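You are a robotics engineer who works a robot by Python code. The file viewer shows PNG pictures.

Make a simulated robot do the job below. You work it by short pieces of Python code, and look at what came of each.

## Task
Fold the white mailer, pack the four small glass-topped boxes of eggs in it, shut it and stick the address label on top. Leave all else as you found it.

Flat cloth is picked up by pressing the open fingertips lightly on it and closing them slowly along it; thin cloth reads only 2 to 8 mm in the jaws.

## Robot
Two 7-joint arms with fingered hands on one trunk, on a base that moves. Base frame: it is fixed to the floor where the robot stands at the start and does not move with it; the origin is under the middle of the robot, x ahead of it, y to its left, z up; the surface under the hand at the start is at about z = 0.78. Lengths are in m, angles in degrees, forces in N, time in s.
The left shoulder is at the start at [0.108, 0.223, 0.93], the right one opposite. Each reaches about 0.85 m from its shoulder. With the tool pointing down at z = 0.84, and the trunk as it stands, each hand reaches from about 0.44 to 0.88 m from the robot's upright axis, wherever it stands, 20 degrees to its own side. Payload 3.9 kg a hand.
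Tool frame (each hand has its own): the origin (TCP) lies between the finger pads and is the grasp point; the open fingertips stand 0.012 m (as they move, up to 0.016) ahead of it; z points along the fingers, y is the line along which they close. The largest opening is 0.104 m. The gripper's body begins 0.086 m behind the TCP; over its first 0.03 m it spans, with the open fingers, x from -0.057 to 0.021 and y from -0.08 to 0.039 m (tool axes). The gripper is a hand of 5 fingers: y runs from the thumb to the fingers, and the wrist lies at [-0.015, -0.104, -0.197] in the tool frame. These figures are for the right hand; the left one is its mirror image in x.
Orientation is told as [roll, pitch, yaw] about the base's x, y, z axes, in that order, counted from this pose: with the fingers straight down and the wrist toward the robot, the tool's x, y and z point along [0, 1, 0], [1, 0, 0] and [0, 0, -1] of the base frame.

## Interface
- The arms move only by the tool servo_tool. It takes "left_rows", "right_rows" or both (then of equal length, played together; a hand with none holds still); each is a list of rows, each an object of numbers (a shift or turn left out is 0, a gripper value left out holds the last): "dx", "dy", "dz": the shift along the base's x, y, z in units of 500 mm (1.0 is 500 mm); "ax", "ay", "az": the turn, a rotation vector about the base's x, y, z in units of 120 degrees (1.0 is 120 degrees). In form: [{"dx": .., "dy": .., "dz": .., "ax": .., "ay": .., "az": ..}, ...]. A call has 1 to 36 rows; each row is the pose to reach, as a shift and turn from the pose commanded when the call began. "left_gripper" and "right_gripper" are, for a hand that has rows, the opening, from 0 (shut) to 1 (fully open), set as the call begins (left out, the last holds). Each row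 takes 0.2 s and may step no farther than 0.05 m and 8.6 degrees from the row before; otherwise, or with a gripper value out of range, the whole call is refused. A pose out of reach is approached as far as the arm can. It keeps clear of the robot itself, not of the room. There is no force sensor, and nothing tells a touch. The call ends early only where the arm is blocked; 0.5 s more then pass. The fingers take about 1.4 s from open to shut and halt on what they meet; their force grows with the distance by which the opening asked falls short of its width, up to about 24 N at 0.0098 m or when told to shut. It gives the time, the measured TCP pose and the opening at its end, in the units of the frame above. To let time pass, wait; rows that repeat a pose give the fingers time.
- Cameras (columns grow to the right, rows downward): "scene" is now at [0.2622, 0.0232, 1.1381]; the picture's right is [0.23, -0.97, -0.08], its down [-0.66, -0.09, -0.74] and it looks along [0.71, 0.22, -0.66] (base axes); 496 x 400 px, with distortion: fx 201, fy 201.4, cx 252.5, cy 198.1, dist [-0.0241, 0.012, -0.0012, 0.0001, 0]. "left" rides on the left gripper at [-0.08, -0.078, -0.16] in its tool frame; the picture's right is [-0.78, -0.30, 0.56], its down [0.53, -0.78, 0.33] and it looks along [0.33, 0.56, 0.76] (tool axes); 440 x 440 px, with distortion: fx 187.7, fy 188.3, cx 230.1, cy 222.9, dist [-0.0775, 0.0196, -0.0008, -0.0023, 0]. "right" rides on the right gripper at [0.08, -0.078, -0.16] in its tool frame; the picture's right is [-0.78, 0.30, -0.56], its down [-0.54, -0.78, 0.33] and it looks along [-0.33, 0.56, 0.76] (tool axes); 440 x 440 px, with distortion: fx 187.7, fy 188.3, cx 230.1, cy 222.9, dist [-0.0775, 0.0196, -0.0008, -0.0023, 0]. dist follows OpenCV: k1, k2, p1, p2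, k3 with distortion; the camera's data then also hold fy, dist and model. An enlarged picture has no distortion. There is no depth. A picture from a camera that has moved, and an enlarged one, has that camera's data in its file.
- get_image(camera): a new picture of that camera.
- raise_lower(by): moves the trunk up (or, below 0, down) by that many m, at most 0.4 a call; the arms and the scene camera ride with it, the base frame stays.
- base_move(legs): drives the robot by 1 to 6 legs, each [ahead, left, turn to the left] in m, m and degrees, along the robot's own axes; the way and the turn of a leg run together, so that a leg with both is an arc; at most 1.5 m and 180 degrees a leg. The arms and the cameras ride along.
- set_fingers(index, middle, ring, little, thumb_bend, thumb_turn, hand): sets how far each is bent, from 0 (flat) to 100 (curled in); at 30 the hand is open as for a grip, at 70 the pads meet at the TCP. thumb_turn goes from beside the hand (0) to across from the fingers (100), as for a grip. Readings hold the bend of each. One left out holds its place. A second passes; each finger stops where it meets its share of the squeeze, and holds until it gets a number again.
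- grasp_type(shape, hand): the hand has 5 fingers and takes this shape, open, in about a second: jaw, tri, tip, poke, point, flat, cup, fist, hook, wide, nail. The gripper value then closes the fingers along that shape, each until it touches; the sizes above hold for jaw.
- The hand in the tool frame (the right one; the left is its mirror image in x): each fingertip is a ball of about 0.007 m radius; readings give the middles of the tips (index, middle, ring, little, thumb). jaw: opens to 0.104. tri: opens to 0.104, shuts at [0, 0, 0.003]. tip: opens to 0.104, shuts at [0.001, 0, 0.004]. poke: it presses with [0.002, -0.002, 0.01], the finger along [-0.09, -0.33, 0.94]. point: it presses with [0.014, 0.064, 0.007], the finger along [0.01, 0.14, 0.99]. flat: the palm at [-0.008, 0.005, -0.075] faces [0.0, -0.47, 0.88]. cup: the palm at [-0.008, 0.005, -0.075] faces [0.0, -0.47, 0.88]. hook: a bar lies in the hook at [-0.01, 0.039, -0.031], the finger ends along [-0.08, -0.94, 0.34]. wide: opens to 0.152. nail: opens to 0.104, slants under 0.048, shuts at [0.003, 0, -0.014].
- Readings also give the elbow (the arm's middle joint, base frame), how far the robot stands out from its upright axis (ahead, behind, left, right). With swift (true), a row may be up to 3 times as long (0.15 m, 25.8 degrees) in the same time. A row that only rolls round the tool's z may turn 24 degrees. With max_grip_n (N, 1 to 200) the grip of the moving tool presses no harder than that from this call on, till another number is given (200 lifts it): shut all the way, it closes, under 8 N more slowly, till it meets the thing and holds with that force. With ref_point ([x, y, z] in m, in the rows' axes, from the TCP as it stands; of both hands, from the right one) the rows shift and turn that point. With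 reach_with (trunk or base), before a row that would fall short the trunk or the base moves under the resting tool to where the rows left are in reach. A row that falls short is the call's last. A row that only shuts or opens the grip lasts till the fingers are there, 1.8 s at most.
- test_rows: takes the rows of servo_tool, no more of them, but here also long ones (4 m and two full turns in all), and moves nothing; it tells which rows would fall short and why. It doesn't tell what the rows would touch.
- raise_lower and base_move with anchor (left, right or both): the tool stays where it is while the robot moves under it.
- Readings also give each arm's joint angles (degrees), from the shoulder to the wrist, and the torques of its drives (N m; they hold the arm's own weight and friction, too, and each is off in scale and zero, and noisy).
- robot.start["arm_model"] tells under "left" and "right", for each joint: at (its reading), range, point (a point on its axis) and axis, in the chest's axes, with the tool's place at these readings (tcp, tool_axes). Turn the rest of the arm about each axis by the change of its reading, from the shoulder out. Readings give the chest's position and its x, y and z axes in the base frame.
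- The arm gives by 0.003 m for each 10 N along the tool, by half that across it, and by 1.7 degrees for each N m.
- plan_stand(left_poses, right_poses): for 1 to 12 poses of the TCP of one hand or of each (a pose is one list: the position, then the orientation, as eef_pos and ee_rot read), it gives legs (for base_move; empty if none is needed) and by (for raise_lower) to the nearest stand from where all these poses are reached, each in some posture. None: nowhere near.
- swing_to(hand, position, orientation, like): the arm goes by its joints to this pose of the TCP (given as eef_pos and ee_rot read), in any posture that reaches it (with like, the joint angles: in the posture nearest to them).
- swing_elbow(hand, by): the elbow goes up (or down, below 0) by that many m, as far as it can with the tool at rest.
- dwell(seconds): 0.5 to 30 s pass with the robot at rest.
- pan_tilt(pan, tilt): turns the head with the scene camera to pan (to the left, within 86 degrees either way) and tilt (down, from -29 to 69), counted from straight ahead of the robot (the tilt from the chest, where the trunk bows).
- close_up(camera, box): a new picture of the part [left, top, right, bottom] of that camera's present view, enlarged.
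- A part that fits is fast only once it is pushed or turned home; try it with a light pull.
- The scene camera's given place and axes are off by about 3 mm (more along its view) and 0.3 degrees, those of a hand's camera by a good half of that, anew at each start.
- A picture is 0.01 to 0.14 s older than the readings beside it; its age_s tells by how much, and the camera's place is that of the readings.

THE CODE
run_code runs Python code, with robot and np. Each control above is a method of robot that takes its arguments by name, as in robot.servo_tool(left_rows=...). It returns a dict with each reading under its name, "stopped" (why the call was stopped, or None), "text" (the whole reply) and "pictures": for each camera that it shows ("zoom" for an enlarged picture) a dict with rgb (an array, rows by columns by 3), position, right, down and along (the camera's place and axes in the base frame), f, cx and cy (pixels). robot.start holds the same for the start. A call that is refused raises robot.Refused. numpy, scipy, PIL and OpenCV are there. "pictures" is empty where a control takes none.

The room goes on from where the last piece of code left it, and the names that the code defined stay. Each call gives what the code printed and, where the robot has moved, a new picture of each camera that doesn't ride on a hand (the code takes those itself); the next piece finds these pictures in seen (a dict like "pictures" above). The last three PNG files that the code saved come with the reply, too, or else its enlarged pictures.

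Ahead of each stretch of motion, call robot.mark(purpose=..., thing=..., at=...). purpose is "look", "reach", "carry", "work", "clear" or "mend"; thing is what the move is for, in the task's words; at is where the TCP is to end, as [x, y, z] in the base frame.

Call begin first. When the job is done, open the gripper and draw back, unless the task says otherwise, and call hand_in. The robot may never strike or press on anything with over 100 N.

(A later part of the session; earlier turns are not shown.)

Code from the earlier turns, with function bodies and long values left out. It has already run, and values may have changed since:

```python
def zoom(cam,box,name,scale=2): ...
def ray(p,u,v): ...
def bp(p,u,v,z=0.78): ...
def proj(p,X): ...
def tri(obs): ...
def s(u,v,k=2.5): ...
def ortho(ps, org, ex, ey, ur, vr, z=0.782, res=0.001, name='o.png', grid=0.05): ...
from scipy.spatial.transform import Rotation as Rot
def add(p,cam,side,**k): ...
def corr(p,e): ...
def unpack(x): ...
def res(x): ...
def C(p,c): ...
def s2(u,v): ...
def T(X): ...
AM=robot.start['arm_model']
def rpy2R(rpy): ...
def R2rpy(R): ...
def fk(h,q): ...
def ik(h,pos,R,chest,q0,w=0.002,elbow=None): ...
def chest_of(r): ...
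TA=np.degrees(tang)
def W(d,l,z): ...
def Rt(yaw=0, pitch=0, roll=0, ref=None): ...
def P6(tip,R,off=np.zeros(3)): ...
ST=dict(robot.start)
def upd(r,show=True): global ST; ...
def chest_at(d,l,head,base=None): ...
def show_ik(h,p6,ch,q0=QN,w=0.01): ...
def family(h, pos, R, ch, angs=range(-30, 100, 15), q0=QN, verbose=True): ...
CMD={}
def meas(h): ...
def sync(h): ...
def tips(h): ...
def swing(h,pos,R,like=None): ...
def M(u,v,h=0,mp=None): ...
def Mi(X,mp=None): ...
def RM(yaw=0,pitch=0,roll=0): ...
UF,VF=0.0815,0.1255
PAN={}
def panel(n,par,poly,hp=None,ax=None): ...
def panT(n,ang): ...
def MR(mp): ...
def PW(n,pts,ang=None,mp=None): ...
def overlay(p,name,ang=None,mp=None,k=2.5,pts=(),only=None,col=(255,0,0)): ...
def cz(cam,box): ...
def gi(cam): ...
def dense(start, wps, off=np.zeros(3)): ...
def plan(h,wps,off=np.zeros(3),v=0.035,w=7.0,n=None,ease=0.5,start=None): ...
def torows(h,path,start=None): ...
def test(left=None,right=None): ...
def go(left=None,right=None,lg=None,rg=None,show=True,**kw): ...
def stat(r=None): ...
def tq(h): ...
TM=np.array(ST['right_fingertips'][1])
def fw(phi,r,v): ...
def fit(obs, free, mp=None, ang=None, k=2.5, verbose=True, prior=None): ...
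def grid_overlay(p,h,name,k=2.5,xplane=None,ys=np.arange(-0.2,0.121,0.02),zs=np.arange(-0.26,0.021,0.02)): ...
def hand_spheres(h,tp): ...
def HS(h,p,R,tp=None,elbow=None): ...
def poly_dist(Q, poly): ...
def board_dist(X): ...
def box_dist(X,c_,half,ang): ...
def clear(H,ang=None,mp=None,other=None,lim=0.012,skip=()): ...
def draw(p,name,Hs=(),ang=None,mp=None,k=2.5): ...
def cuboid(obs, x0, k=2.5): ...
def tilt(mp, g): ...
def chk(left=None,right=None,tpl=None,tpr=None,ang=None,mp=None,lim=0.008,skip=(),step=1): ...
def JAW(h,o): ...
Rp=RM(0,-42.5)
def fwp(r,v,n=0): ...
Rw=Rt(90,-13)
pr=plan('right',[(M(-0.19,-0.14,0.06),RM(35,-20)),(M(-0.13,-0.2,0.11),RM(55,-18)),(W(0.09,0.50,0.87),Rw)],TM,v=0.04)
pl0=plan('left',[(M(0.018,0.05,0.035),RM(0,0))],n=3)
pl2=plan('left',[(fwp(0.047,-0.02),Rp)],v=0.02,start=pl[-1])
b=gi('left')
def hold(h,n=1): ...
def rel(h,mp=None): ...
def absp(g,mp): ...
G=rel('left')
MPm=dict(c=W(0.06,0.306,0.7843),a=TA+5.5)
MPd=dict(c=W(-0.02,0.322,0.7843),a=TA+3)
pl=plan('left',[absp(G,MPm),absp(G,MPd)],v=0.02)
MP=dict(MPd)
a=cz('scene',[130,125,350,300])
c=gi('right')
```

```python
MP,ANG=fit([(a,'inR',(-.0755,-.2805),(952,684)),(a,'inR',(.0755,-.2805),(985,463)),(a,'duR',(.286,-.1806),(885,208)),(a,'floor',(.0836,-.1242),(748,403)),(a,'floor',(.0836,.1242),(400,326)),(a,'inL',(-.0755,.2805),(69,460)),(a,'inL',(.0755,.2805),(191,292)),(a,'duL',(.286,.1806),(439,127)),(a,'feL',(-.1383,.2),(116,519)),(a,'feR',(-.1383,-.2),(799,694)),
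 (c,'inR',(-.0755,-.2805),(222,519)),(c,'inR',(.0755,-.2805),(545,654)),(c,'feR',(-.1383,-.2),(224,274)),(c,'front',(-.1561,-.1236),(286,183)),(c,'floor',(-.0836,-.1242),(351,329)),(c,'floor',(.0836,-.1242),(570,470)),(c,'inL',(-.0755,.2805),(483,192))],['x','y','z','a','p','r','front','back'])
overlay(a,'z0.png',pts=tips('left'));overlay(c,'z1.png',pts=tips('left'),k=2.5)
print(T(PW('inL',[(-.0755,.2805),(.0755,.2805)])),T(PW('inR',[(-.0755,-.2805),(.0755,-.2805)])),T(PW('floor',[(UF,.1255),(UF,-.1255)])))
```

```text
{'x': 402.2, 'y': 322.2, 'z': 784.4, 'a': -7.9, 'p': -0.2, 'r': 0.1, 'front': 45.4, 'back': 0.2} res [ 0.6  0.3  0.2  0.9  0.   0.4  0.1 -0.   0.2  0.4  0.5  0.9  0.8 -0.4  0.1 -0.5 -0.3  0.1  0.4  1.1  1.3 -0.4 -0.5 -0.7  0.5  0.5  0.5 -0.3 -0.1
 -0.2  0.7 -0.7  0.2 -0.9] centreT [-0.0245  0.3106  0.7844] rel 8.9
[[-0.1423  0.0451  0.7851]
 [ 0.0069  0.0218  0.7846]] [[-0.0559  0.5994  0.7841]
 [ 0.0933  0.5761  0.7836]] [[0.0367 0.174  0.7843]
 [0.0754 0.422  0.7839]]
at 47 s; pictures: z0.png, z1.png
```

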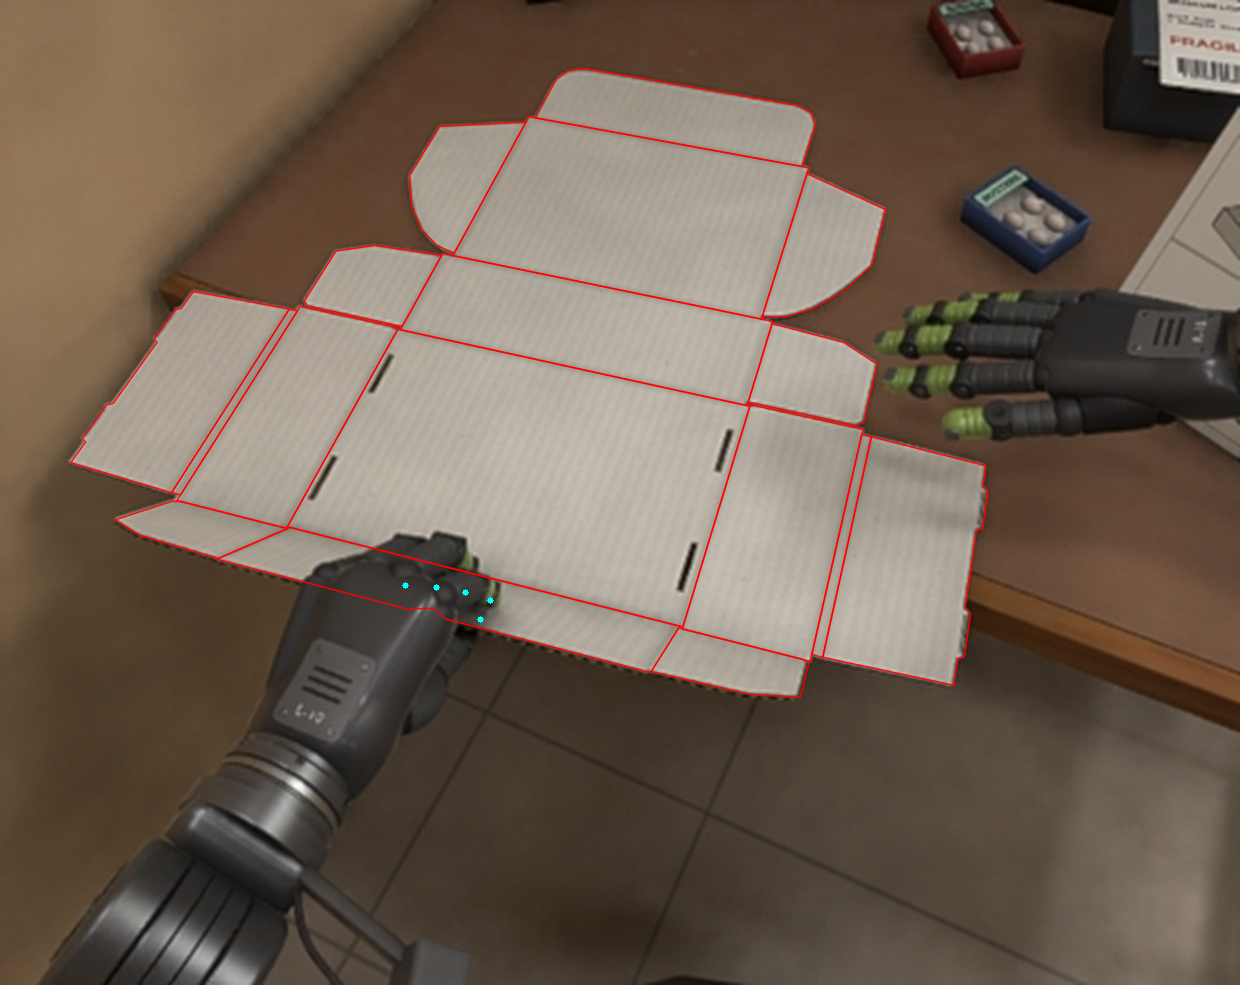

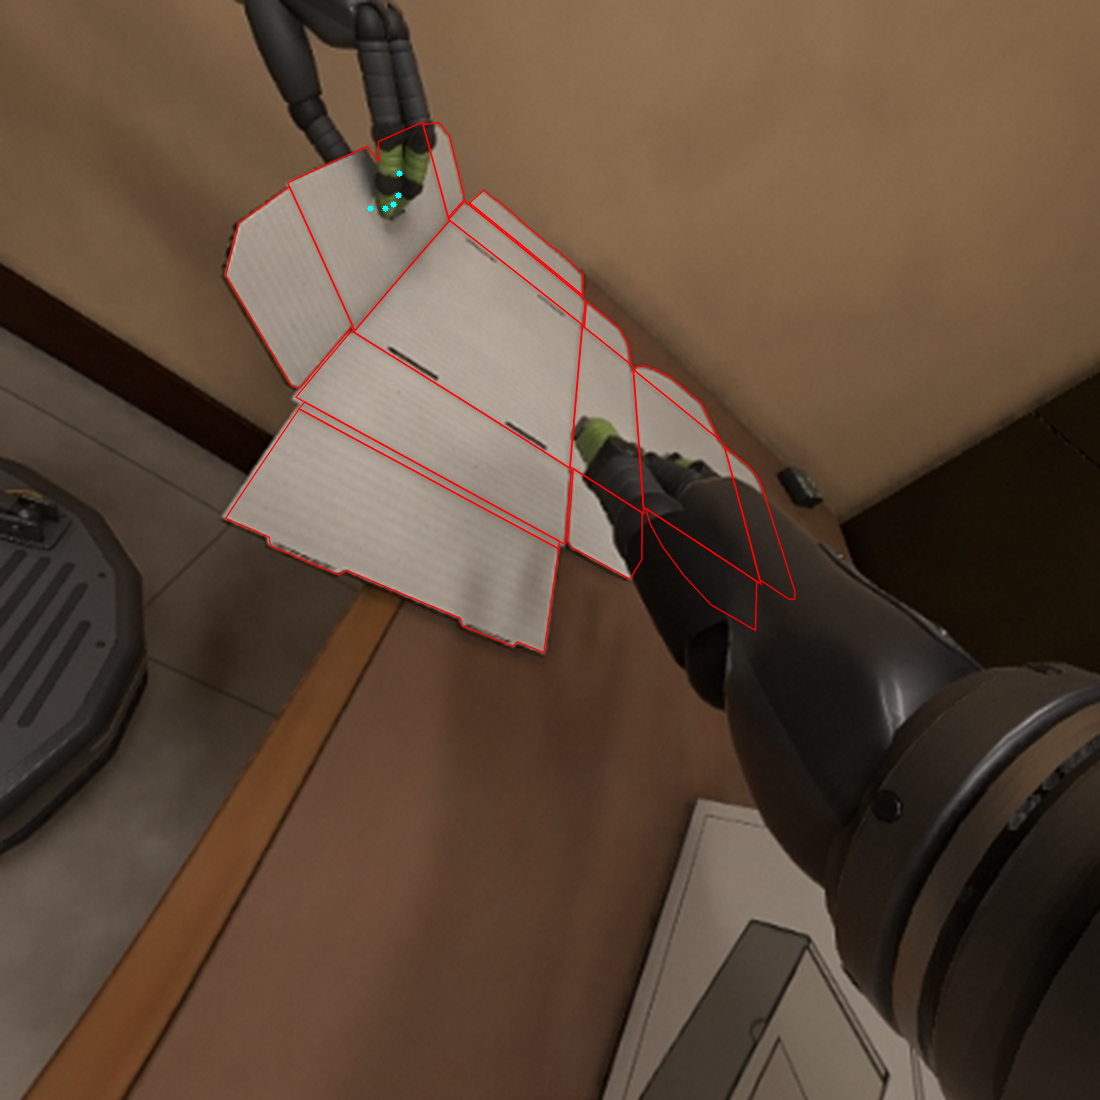

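```python
MP['p']=0; MP['r']=0; MP['c'][2]=0.7838; ANG['back']=0
def rot_about(mp,piv,da):
    m=dict(mp); m['a']=mp['a']+da; Rz=Rot.from_euler('z',da,degrees=True).as_matrix(); m['c']=piv+Rz@(mp['c']-piv); return m
TPR=np.array(ST['right_fingertips']); TPRt=TPR.copy(); TPRt[4]=[0.028,0.052,-0.038]
best=[]
for u,v in[(0.115,-0.108),(0.12,-0.108)]:
  piv=M(u,v); MPa=rot_about(MP,piv,-5.5)
  for yaw in(90,95,100):
    for inc in(12,16,20):
      for roll in(0,):
        R=Rt(yaw,inc-28,roll,ref=MPa['a']); p=piv+[0,0,0.007]-R@TPR[0]
        H=HS('right',p,R,TPRt,elbow=W(-0.05,0.9,1.03)); m={}
        for g in(55,65,75,85,92):
            an=dict(ANG); an['back']=g
            for k,x in clear(H,an,tilt(MPa,g),lim=0.04,skip=('back','lid','beR','duR')).items():
                if not k.startswith('table') or k.split(':')[1] in('wrist','palm','flange','cam'): 
                    kk=k.split(':')[0]; 
                    if x<m.get(kk,(99,))[0]: m[kk]=(x,k.split(':')[1])
        w=p+R@np.array([-0.015,-0.104,-0.197]); sh=chest_of(ST)[0]+chest_of(ST)[1]@np.array(AM['right']['point'][1])
        print(u,yaw,inc,'D %.3f'%np.linalg.norm(w-sh),m)
```

```text
0.115 90 12 D 0.575 {'floor': (23, 'thumbT'), 'outR': (9, 'thumb'), 'stR': (12, 'thumb'), 'inR': (12, 'thumb'), 'board': (37, 'wrist'), 'table': (28, 'palm')}
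0.115 90 16 D 0.570 {'floor': (23, 'thumbT'), 'outR': (8, 'thumbT'), 'stR': (12, 'thumb'), 'inR': (6, 'cam'), 'table': (33, 'palm')}
0.115 90 20 D 0.566 {'floor': (22, 'thumbT'), 'outR': (8, 'thumbT'), 'stR': (11, 'thumb'), 'inR': (-3, 'cam'), 'table': (39, 'palm')}
0.115 95 12 D 0.593 {'floor': (26, 'index'), 'outR': (12, 'thumbT'), 'stR': (20, 'thumb'), 'inR': (19, 'cam'), 'board': (22, 'wrist'), 'table': (28, 'palm')}
0.115 95 16 D 0.588 {'floor': (26, 'index'), 'outR': (12, 'thumbT'), 'stR': (20, 'thumb'), 'inR': (12, 'cam'), 'board': (34, 'wrist'), 'table': (33, 'palm')}
0.115 95 20 D 0.583 {'floor': (25, 'thumbT'), 'outR': (12, 'thumbT'), 'stR': (20, 'thumb'), 'inR': (4, 'cam'), 'table': (39, 'palm')}
0.115 100 12 D 0.612 {'floor': (26, 'indexT'), 'outR': (16, 'thumbT'), 'stR': (27, 'thumb'), 'inR': (23, 'cam'), 'board': (8, 'wrist'), 'table': (28, 'palm')}
0.115 100 16 D 0.606 {'floor': (26, 'indexT'), 'outR': (16, 'thumbT'), 'stR': (27, 'thumb'), 'inR': (15, 'cam'), 'board': (21, 'wrist'), 'table': (33, 'palm')}
0.115 100 20 D 0.601 {'floor': (26, 'indexT'), 'outR': (16, 'thumbT'), 'stR': (27, 'thumb'), 'board': (34, 'wrist'), 'table': (39, 'palm'), 'inR': (7, 'cam')}
0.12 90 12 D 0.580 {'floor': (26, 'thumbT'), 'outR': (14, 'thumb'), 'stR': (17, 'thumb'), 'inR': (13, 'cam'), 'board': (33, 'wrist'), 'table': (28, 'palm')}
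0.12 90 16 D 0.574 {'floor': (26, 'thumbT'), 'outR': (13, 'thumbT'), 'stR': (17, 'thumb'), 'inR': (5, 'cam'), 'table': (33, 'palm')}
0.12 90 20 D 0.570 {'floor': (25, 'thumbT'), 'outR': (13, 'thumbT'), 'stR': (16, 'thumb'), 'inR': (-3, 'cam'), 'table': (39, 'palm')}
0.12 95 12 D 0.598 {'floor': (30, 'thumbT'), 'outR': (17, 'thumbT'), 'stR': (25, 'thumb'), 'inR': (19, 'cam'), 'board': (19, 'wrist'), 'table': (28, 'palm')}
0.12 95 16 D 0.592 {'floor': (29, 'thumbT'), 'outR': (17, 'thumbT'), 'stR': (25, 'thumb'), 'inR': (11, 'cam'), 'board': (30, 'wrist'), 'table': (33, 'palm')}
0.12 95 20 D 0.588 {'floor': (29, 'thumbT'), 'outR': (17, 'thumbT'), 'stR': (25, 'thumb'), 'inR': (3, 'cam'), 'table': (39, 'palm')}
0.12 100 12 D 0.616 {'floor': (31, 'indexT'), 'outR': (21, 'thumbT'), 'stR': (32, 'thumb'), 'inR': (23, 'cam'), 'board': (5, 'wrist'), 'table': (28, 'palm')}
0.12 100 16 D 0.610 {'floor': (31, 'indexT'), 'outR': (21, 'thumbT'), 'board': (17, 'wrist'), 'table': (33, 'palm'), 'stR': (32, 'thumb'), 'inR': (15, 'cam')}
0.12 100 20 D 0.605 {'floor': (31, 'indexT'), 'outR': (21, 'thumbT'), 'board': (30, 'wrist'), 'table': (39, 'palm'), 'inR': (7, 'cam'), 'stR': (32, 'thumb')}
at 47 s; pictures: none, as the robot has not moved
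```

```python
robot.mark(purpose='reach',thing='the back wall of the mailer',at=[float(x) for x in M(0.115,-0.2,-0.02)])
r=upd(robot.set_fingers(index=14,middle=7,ring=0,little=0,thumb_bend=43,thumb_turn=7,hand='right'),False)
print(ST['right_fingertips'],ST['right_bend'])
a=cz('scene',[270,150,400,235]); overlay(a,'z0.png',pts=tips('right'),only=[],k=2)
```

```text
[[0.009, 0.0789, -0.0077], [-0.0109, 0.0973, -0.0111], [-0.033, 0.0983, -0.0244], [-0.0551, 0.0779, -0.0396], [0.0775, 0.0267, -0.0484]] [14.0, 7.0, 0.0, 0.0, 83.0, 22.0]
at 49 s; pictures: scene, z0.png
```

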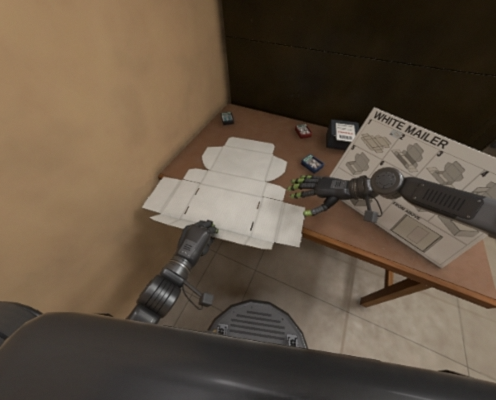

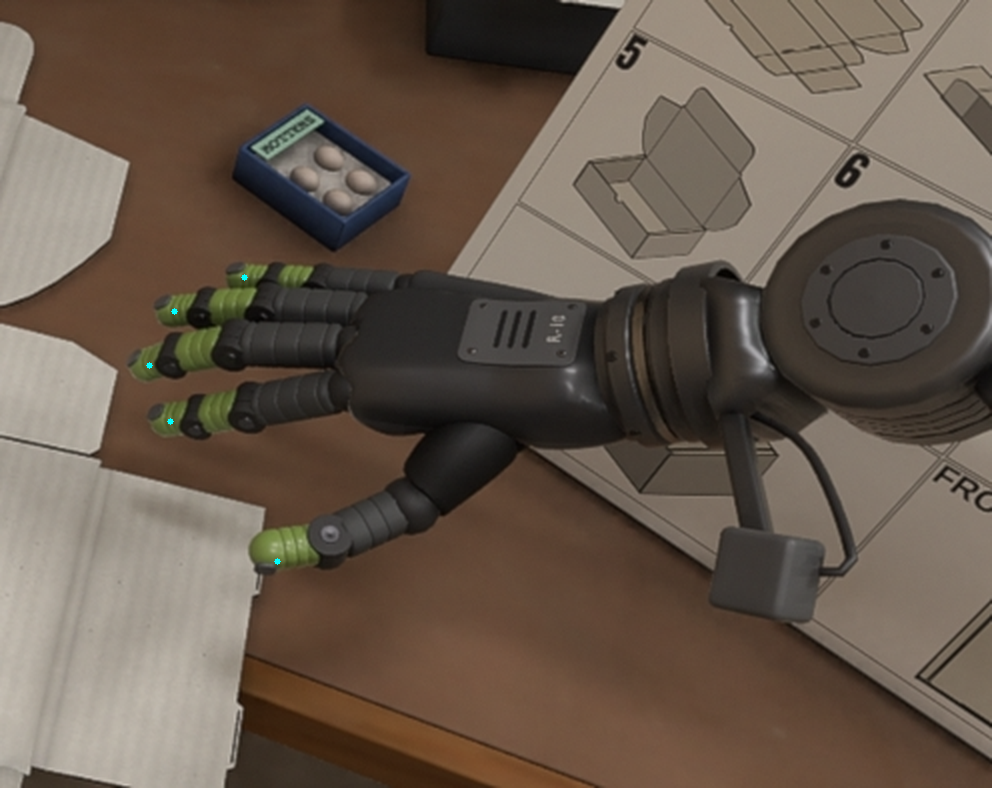

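```python
r=upd(robot.set_fingers(thumb_bend=88,thumb_turn=7,hand='right'),False)
print(ST['right_fingertips'],ST['right_bend'])
a=cz('scene',[270,150,400,235]); overlay(a,'z0.png',pts=tips('right'),only=[],k=2)
```

```text
[[0.0091, 0.0799, -0.0076], [-0.0109, 0.0973, -0.0111], [-0.033, 0.0983, -0.0244], [-0.0542, 0.0769, -0.0372], [0.0614, 0.0338, -0.0452]] [14.0, 7.0, 0.0, 0.0, 93.0, 20.0]
at 50 s; pictures: scene, z0.png
```

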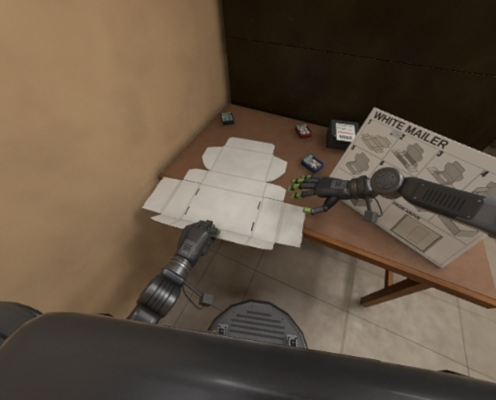

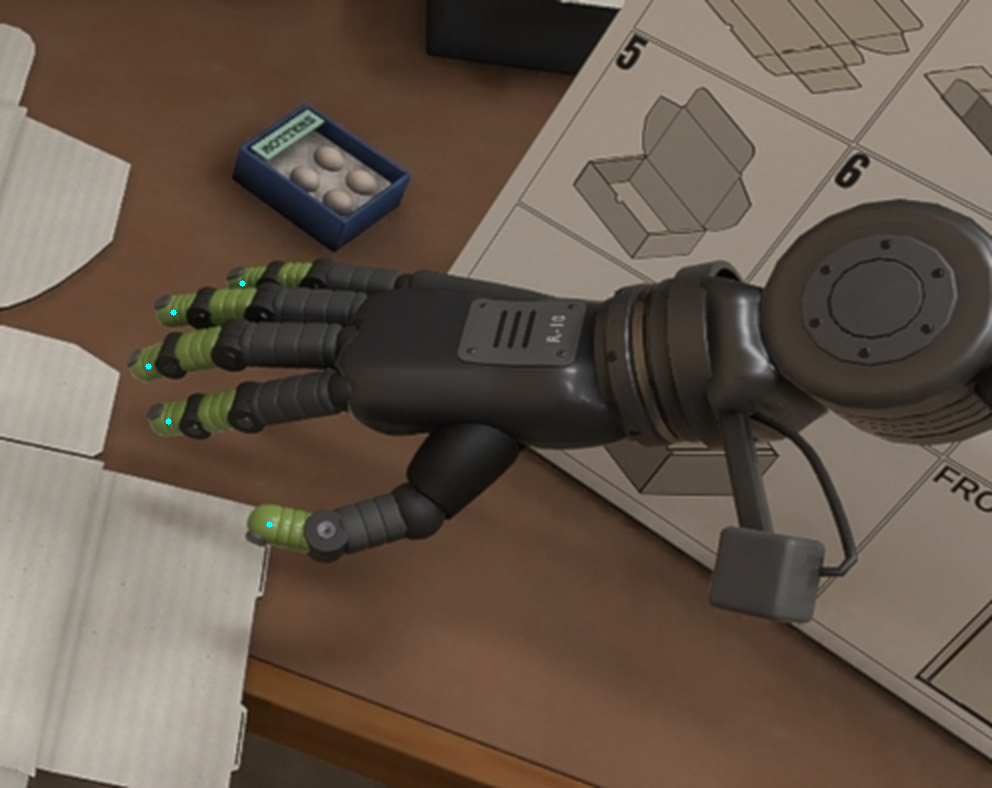

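```python
r=upd(robot.set_fingers(thumb_bend=0,thumb_turn=0,hand='right'),False)
print(ST['right_fingertips'],ST['right_bend'])
a=cz('scene',[130,125,400,300]); overlay(a,'z0.png',pts=tips('right'))
c=gi('right'); overlay(c,'z1.png',pts=tips('left'),k=2.5)
```

```text
[[0.0095, 0.0796, -0.0089], [-0.0109, 0.0973, -0.0111], [-0.033, 0.0983, -0.0244], [-0.0542, 0.0769, -0.0372], [0.1069, -0.0444, -0.0844]] [13.0, 7.0, 0.0, 0.0, 13.0, 3.0]
at 51 s; pictures: scene, z0.png, z1.png
```

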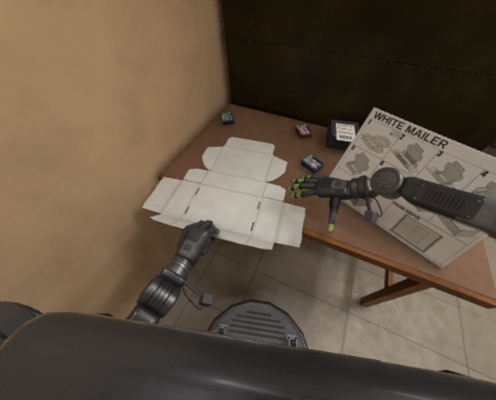

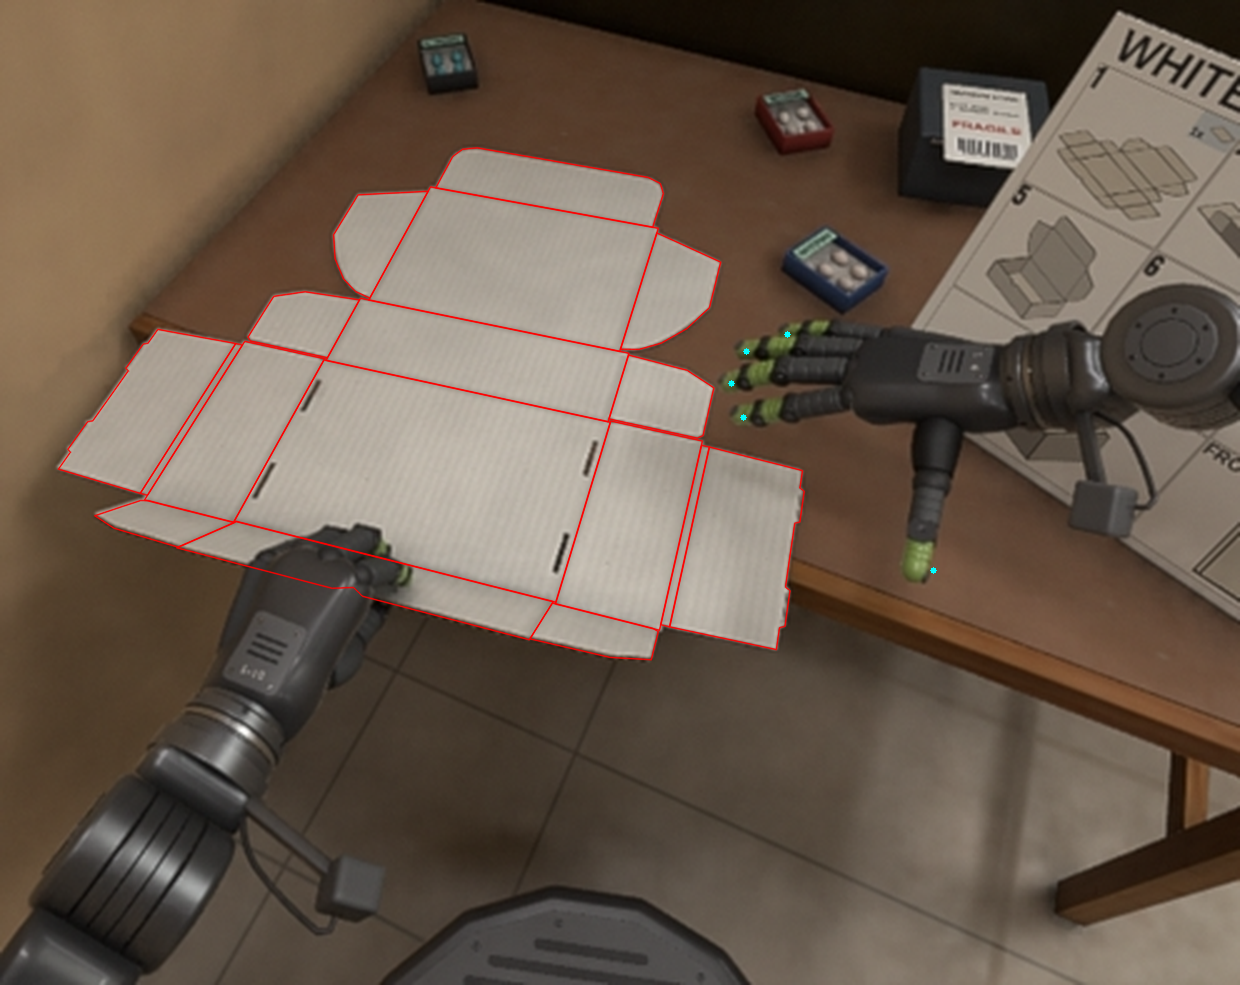

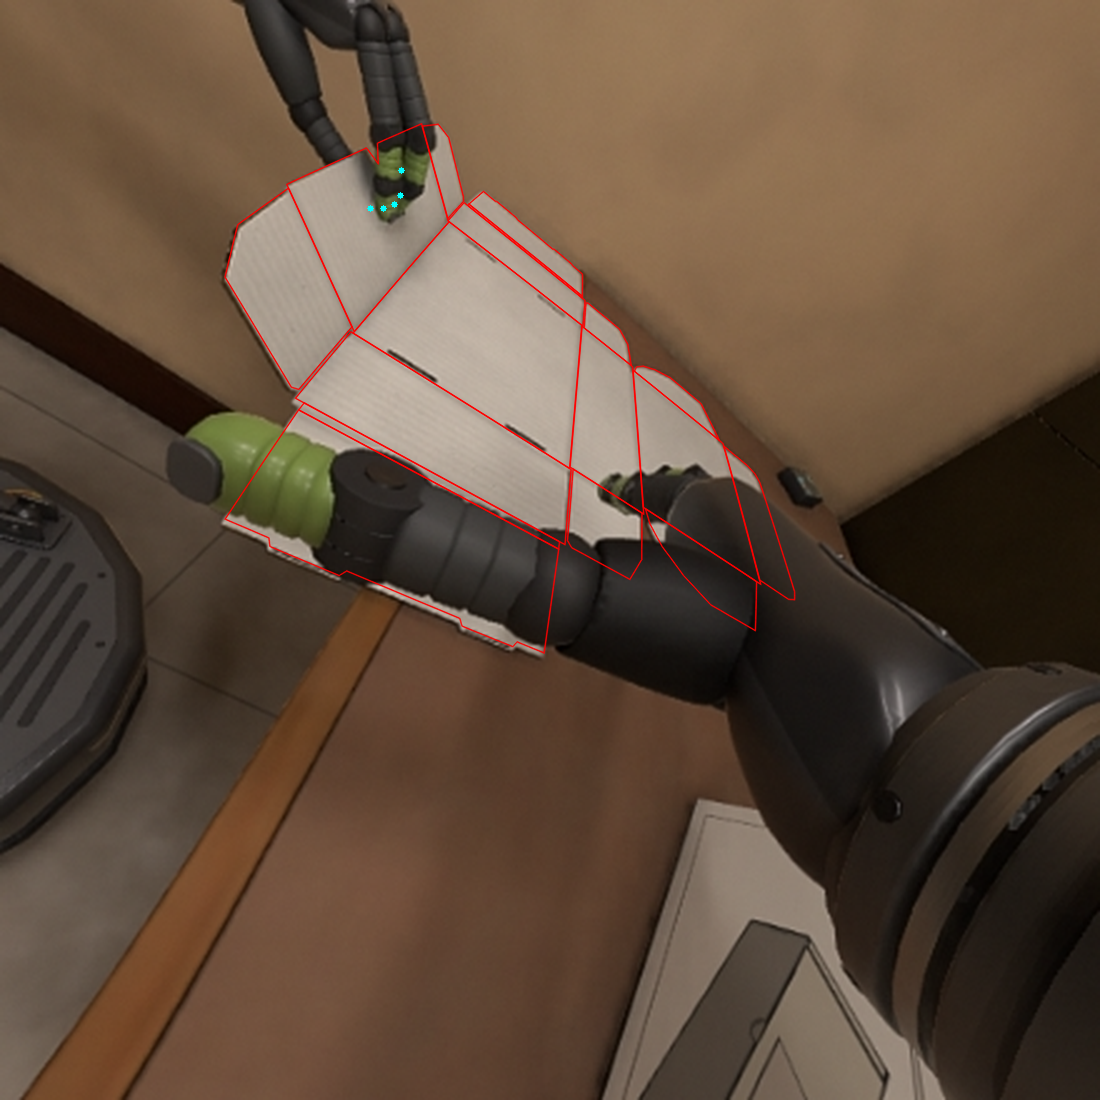

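```python
r=upd(robot.grasp_type(shape='flat',hand='right'),False)
r=upd(robot.set_fingers(index=14,middle=7,hand='right'),False)
print(ST['right_fingertips'],ST['right_bend'])
a=cz('scene',[130,125,400,300]); overlay(a,'z0.png',pts=tips('right'))
```

```text
[[0.0092, 0.0825, -0.0116], [-0.0107, 0.0975, -0.0112], [-0.033, 0.0983, -0.0244], [-0.0542, 0.0769, -0.0372], [0.0402, 0.0566, -0.0455]] [13.0, 7.0, 0.0, 0.0, 70.0, 0.0]
at 53 s; pictures: scene, z0.png
```

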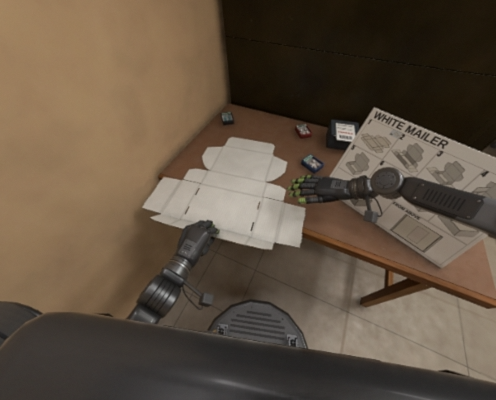

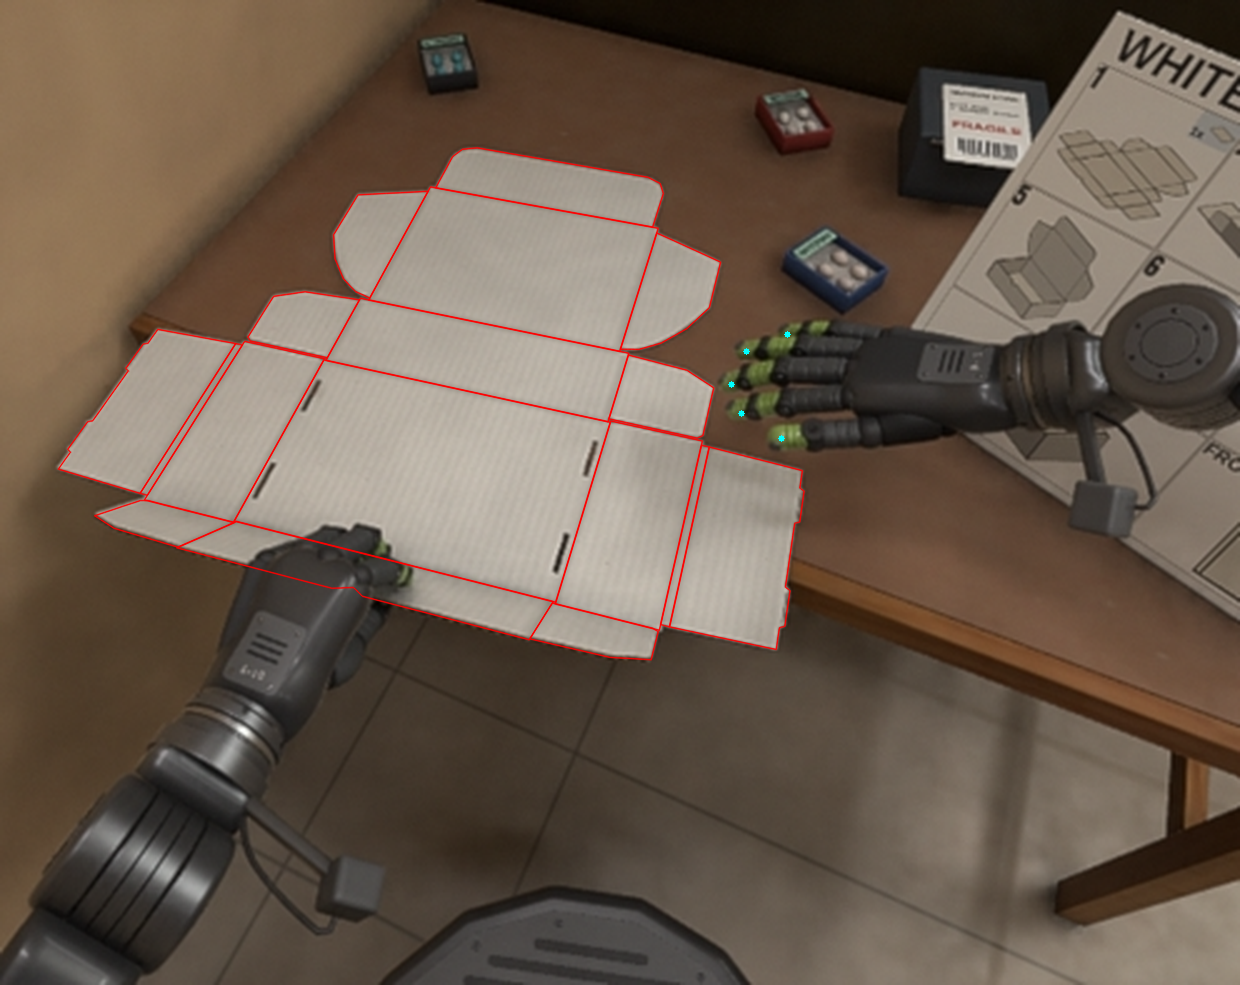

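```python
TPR=np.array(ST['right_fingertips']); TI=np.array([0.0093,0.081,-0.010])
piv=M(0.121,-0.106); MPa=rot_about(MP,piv,-5.5)
Rr=Rt(96,13-28,0,ref=MPa['a'])
robot.mark(purpose='reach',thing='the back wall of the mailer',at=[float(x) for x in piv+[0,0,0.002]-Rr@TI])
pr=plan('right',[(piv+[0,0,0.03],Rr)],TI,v=0.035); pr+=plan('right',[(piv+[0,0,0.001],Rr)],TI,v=0.012,start=pr[-1])
chk(right=pr,lim=0.015,skip=('back','lid','beR','duR'))
H=HS('right',*pr[-1],elbow=W(-0.05,0.9,1.03))
for g in(60,75,85,92):
    an=dict(ANG); an['back']=g; print(g,{k:v for k,v in clear(H,an,tilt(MPa,g),lim=0.02,skip=('back','lid','beR','duR')).items() if 'table' not in k})
t=test(right=pr)
if 'every row' in t:
    r=go(right=pr); print(Mi(tips('right')),tq('right'),ST['right_bend'])
```

```text
7 {'R': {'table:indexT': 14}}
8 {'R': {'table:index': 11, 'table:indexT': 4, 'table:middle': 15, 'table:middleT': 8}}
9 {'R': {'table:index': 6, 'table:indexT': -1, 'table:middle': 10, 'table:middleT': 3}}
end q {'left': array([-34.,  19., -10., 128., -20., -11.,  29.]), 'right': array([ 64.,  17., -86.,  45., 131., -48., -86.])}
60 {'outR:thumbT': 17}
75 {'floor:thumbT': 17, 'outR:thumb': 15, 'outR:thumbT': 11, 'inR:cam': 10}
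85 {'floor:thumbT': 14, 'outR:thumb': 10, 'outR:thumbT': 7, 'inR:cam': 7}
92 {'floor:thumbT': 12, 'outR:thumb': 7, 'outR:thumbT': 3, 'inR:cam': 10}
every row is in reach
right fingertips at the last pose, as now bent (base frame): [[0.508, 0.201, 0.786], [0.529, 0.213, 0.79], [0.551, 0.208, 0.803], [0.57, 0.18, 0.81], [0.472, 0.172, 0.814]]
left T [-0.1331  0.3467  0.8163] err mm [ 0.4  1.2 -1.6] deg [-0.2  0.1 -0.1] w 0.0 elb [-0.65  0.33  0.92] q [-35  19 -10 129 -20 -11  29]
right T [0.1333 0.4697 0.7564] err mm [ 0.4 -0.   2.2] deg [ 0.2  0.2 -0.1] w 0.0402 elb [-0.03  0.81  1.03] q [ 64  18 -85  47 130 -48 -84]
t 55.8 
[[ 0.1229 -0.1052  0.005 ]
 [ 0.1416 -0.0903  0.0089]
 [ 0.1639 -0.0929  0.0218]
 [ 0.1853 -0.1167  0.0285]
 [ 0.0911 -0.1391  0.0315]] [16.51  0.57  4.23  2.23  0.41  0.02 -0.05] [13.0, 7.0, 0.0, 0.0, 70.0, 3.0]
at 56 s; pictures: scene
```

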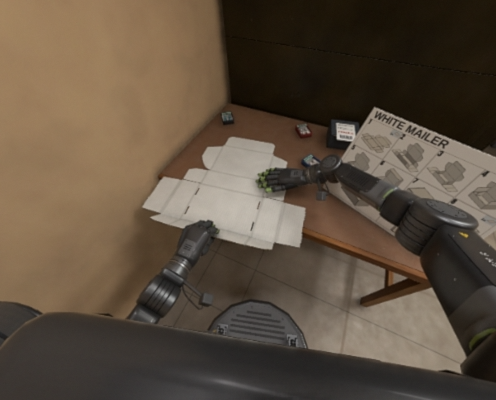

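```python
Gp=Mi(CMD['left'][0]); print(Gp)
def lpose(g,pit,frac=1):
    m=rot_about(MP,piv,-5.5*frac); mt=tilt(m,g); return mt['c']+MR(mt)@Gp, Rt(0,pit,0,ref=CMDyaw+(m['a']-CMDyaw)*min(1,g/30))
CMDyaw=TA+3
pl=plan('left',[lpose(g,-42.5+g*0.8,min(1,g/20)) for g in(8,16,24,34,45)],v=0.022,w=6)
pr=plan('right',[(piv+[0,0,-0.003],Rr)],TI,n=2)
robot.mark(purpose='work',thing='the back wall of the mailer',at=[float(x) for x in lpose(88,28)[0]])
test(pl+plan('left',[lpose(g,-42.5+g*0.8) for g in(55,66,77,88)],v=0.022,w=6,start=pl[-1]))
r=go(pl,pr)
print(Mi(tips('right')),tq('right'),ST['right_bend'],ST['left_fingertips'])
an=dict(ANG); an['back']=45; mt=tilt(MPa,45)
a=cz('scene',[130,110,370,280]); overlay(a,'z0.png',an,mt,pts=tips('right'))
c=gi('right'); overlay(c,'z1.png',an,mt,pts=tips('left'),k=2)
```

```text
[-0.1131 -0.0202  0.0341]
every row is in reach
left fingertips at the last pose, as now bent (base frame): [[0.516, 0.28, 0.973], [0.52, 0.296, 0.973], [0.525, 0.314, 0.977], [0.533, 0.326, 0.989], [0.507, 0.289, 0.98]]
left T [-0.0507  0.3203  0.9435] err mm [-4.2  1.  -2.1] deg [-0.1  0.7 -0.4] w 0.0 elb [-0.36  0.19  0.93] q [ 27  30 -21 133  28 -98  27]
right T [0.1343 0.4676 0.7533] err mm [2.  1.7 3.1] deg [ 1.   0.1 -0.6] w 0.0387 elb [-0.03  0.81  1.03] q [ 63  18 -84  46 130 -48 -85]
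t 58.2 
[[ 0.1208 -0.0971  0.0124]
 [ 0.1441 -0.0897  0.0048]
 [ 0.1661 -0.092   0.0199]
 [ 0.1872 -0.1161  0.0263]
 [ 0.0928 -0.1377  0.029 ]] [13.94  0.56  1.84  2.18 -0.33 -0.72 -0.07] [4.0, 7.0, 0.0, 0.0, 70.0, 0.0] [[-0.0056, 0.004, 0.0031], [0.0101, 0.0049, 0.0031], [0.0277, 0.0034, -0.0004], [0.0431, 0.0053, -0.0123], [0.0001, -0.0078, 0.0033]]
at 58 s; pictures: scene, z0.png, z1.png
```

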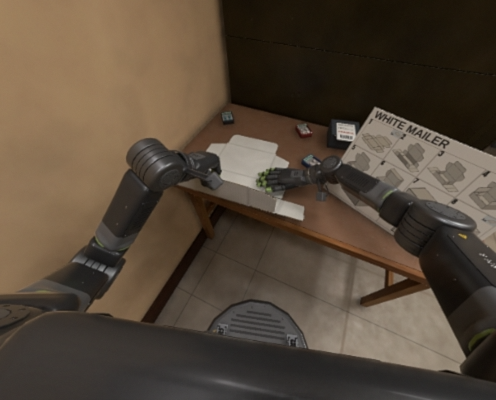

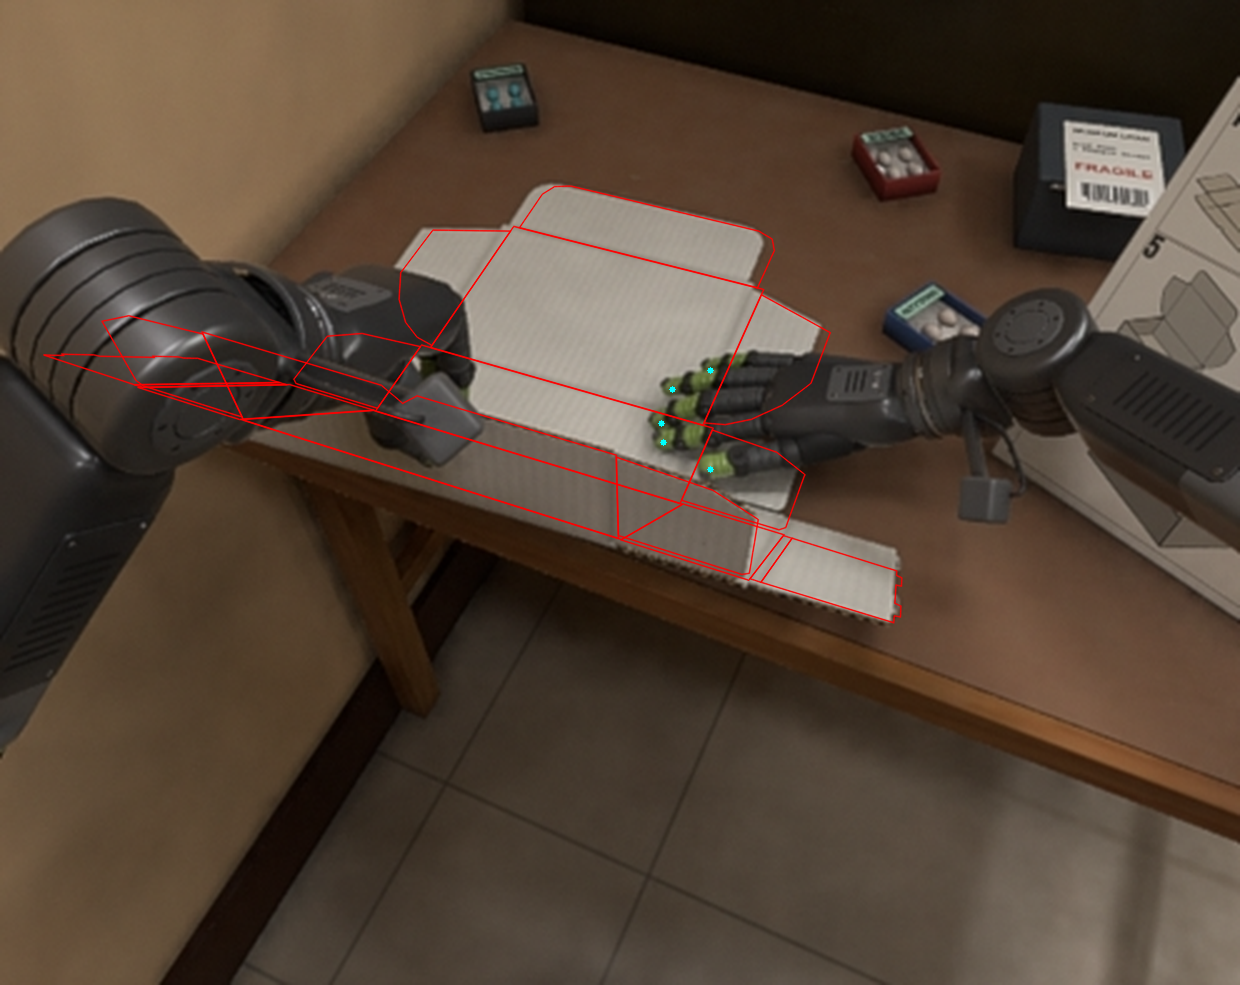

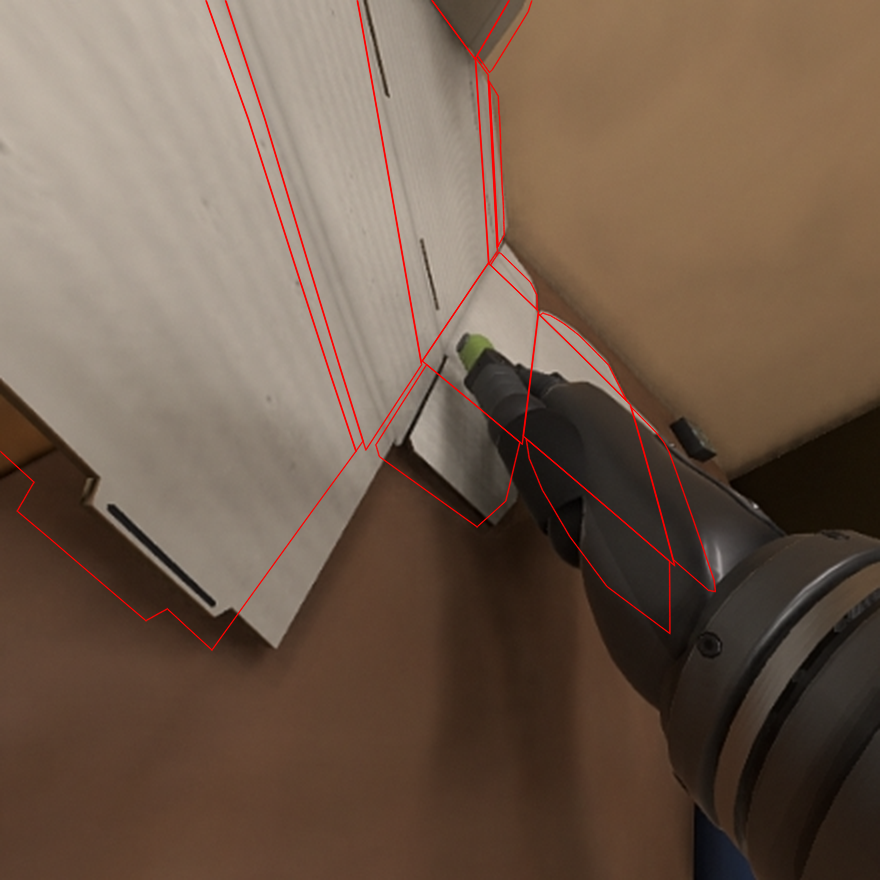

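```python
mt,an=fit([(a,'inR',(-.0755,-.2805),(894,620)),(a,'inR',(.0755,-.2805),(897,549)),(a,'duR',(.286,-.1806),(822,326)),(a,'duL',(.286,.1806),(422,229)),(a,'lid',(.3158,-.1155),(751,287)),(a,'lid',(.3158,.1155),(502,226)),(a,'feR',(-.1383,-.2),(756,519)),(a,'front',(-.1561,-.1236),(616,455)),
 (c,'inR',(.0755,-.2805),(276,647),2),(c,'floor',(.0836,-.1242),(445,356),2),(c,'floor',(.0598,-.1192),(438,309),2),(c,'floor',(.0268,-.1192),(422,239),2),(c,'floor',(-.0268,-.1192),(388,96),2),(c,'beR',(.1383,-.2),(496,524),2),(c,'inR',(.059,-.2805),(234,609),2),(c,'inR',(.027,-.2805),(97,477),2)],['x','y','z','a','p','r','front','back','lid'],mp=mt,ang=an)
print(PW('floor',[(UF,.1255),(UF,-.1255)],an,mt),T(PW('floor',[(UF,.1255),(UF,-.1255)],an,mt)))
overlay(c,'z1.png',an,mt,pts=tips('right'),k=2)
```

```text
{'x': 436.2, 'y': 327.9, 'z': 847.5, 'a': -11.8, 'p': -39.8, 'r': 0.2, 'front': 52.6, 'back': 31.6, 'lid': 6.8} res [ 0.1  0.4  0.5 -0.  -0.2  0.1  0.5  0.6  1.3 -0.7  0.8  0.1  1.2 -0.1  0.   0.4  0.   0.6  0.2  0.1 -0.3  0.1 -0.5  0.2 -0.7 -1.2  0.3  0.6 -1.2
 -1.2  1.3  0.2] centreT [0.0065 0.2953 0.8475] rel 5.0
[[0.5235 0.4379 0.7957]
 [0.4716 0.1923 0.795 ]] [[0.0583 0.1648 0.7957]
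 [0.0795 0.4149 0.795 ]]
at 58 s; pictures: z1.png
```

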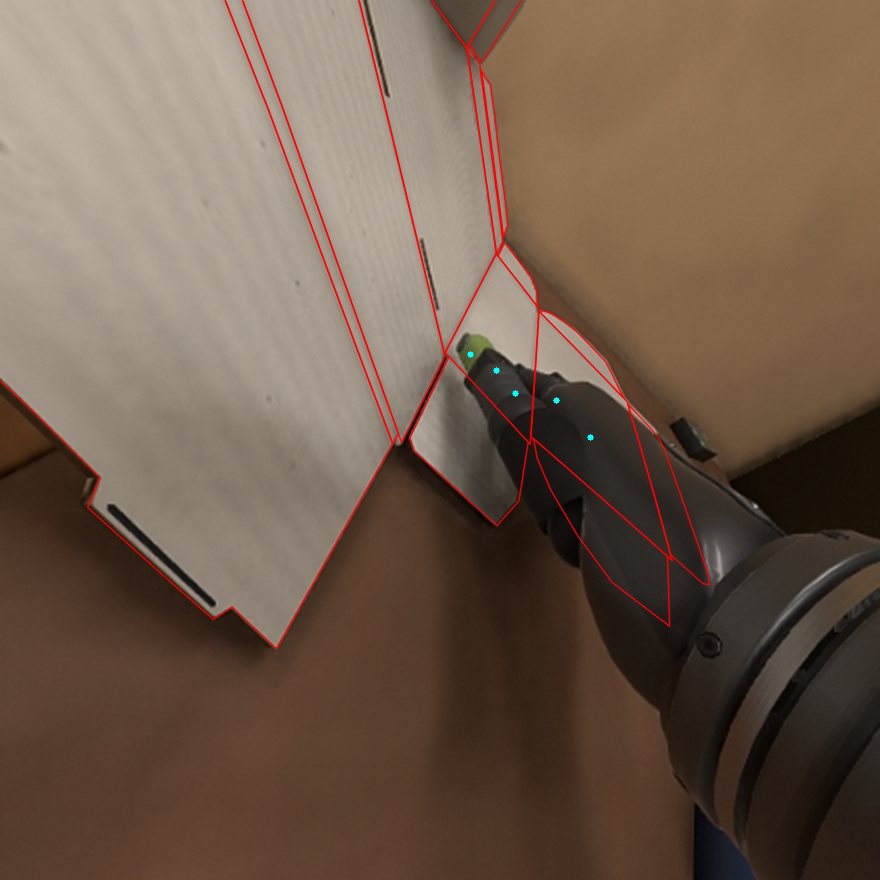

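```python
def lpose2(g,pit,dr):
    mt=tilt(MPa,g); return mt['c']+MR(mt)@(Gp+[dr,0,0]), Rt(0,pit,0,ref=MPa['a'])
pl=plan('left',[lpose2(g,p_,dr) for g,p_,dr in[(57,2,0.004),(69,9,0.006),(81,16,0.007),(93,22,0.007)]],v=0.022,w=6)
chk(left=pl,lim=0.03,skip=tuple(PAN))
t=test(pl)
if 'every row' in t:
    r=go(pl)
    print(Mi(tips('right'),MPa),tq('right'),ST['right_bend'],ST['left_fingertips'])
    an['back']=82; an['lid']=3; mt=tilt(MPa,85)
    a=cz('scene',[130,100,370,270]); overlay(a,'z0.png',an,mt,pts=tips('right'))
    c=gi('right'); overlay(c,'z1.png',an,mt,pts=tips('left'),k=2)
    b=gi('left'); overlay(b,'z2.png',an,mt,pts=tips('left'),k=2)
```

```text
end q {'left': array([  66.,    9.,  -31.,   67.,   34., -106.,   13.]), 'right': array([ 63.,  18., -84.,  45., 130., -49., -86.])}
every row is in reach
left fingertips at the last pose, as now bent (base frame): [[0.532, 0.277, 0.964], [0.536, 0.292, 0.963], [0.541, 0.31, 0.967], [0.55, 0.323, 0.978], [0.523, 0.285, 0.969]]
left T [0.1096 0.3104 0.9762] err mm [-0.9  0.7  6.8] deg [-0.6  1.  -0.1] w 0.0 elb [-0.18  0.24  1.07] q [  68   12  -36   67   41 -105   16]
right T [0.1339 0.4691 0.7519] err mm [1.2 0.4 1.7] deg [ 0.8 -0.1 -0.3] w 0.0354 elb [-0.04  0.81  1.03] q [ 63  18 -84  46 130 -48 -86]
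t 60.5 
[[ 0.1176 -0.0985  0.0113]
 [ 0.141  -0.0887  0.0042]
 [ 0.1633 -0.0888  0.0183]
 [ 0.1868 -0.1107  0.0248]
 [ 0.0972 -0.142   0.0291]] [15.17 -0.76  3.54  2.38  0.33 -0.66 -0.01] [3.0, 6.0, 0.0, 0.0, 70.0, 0.0] [[-0.0036, 0.0043, 0.0028], [0.0101, 0.0049, 0.0031], [0.0283, 0.0052, -0.0009], [0.0427, 0.0078, -0.0134], [0.0018, -0.0093, 0.0036]]
at 61 s; pictures: scene, z0.png, z1.png, z2.png
```

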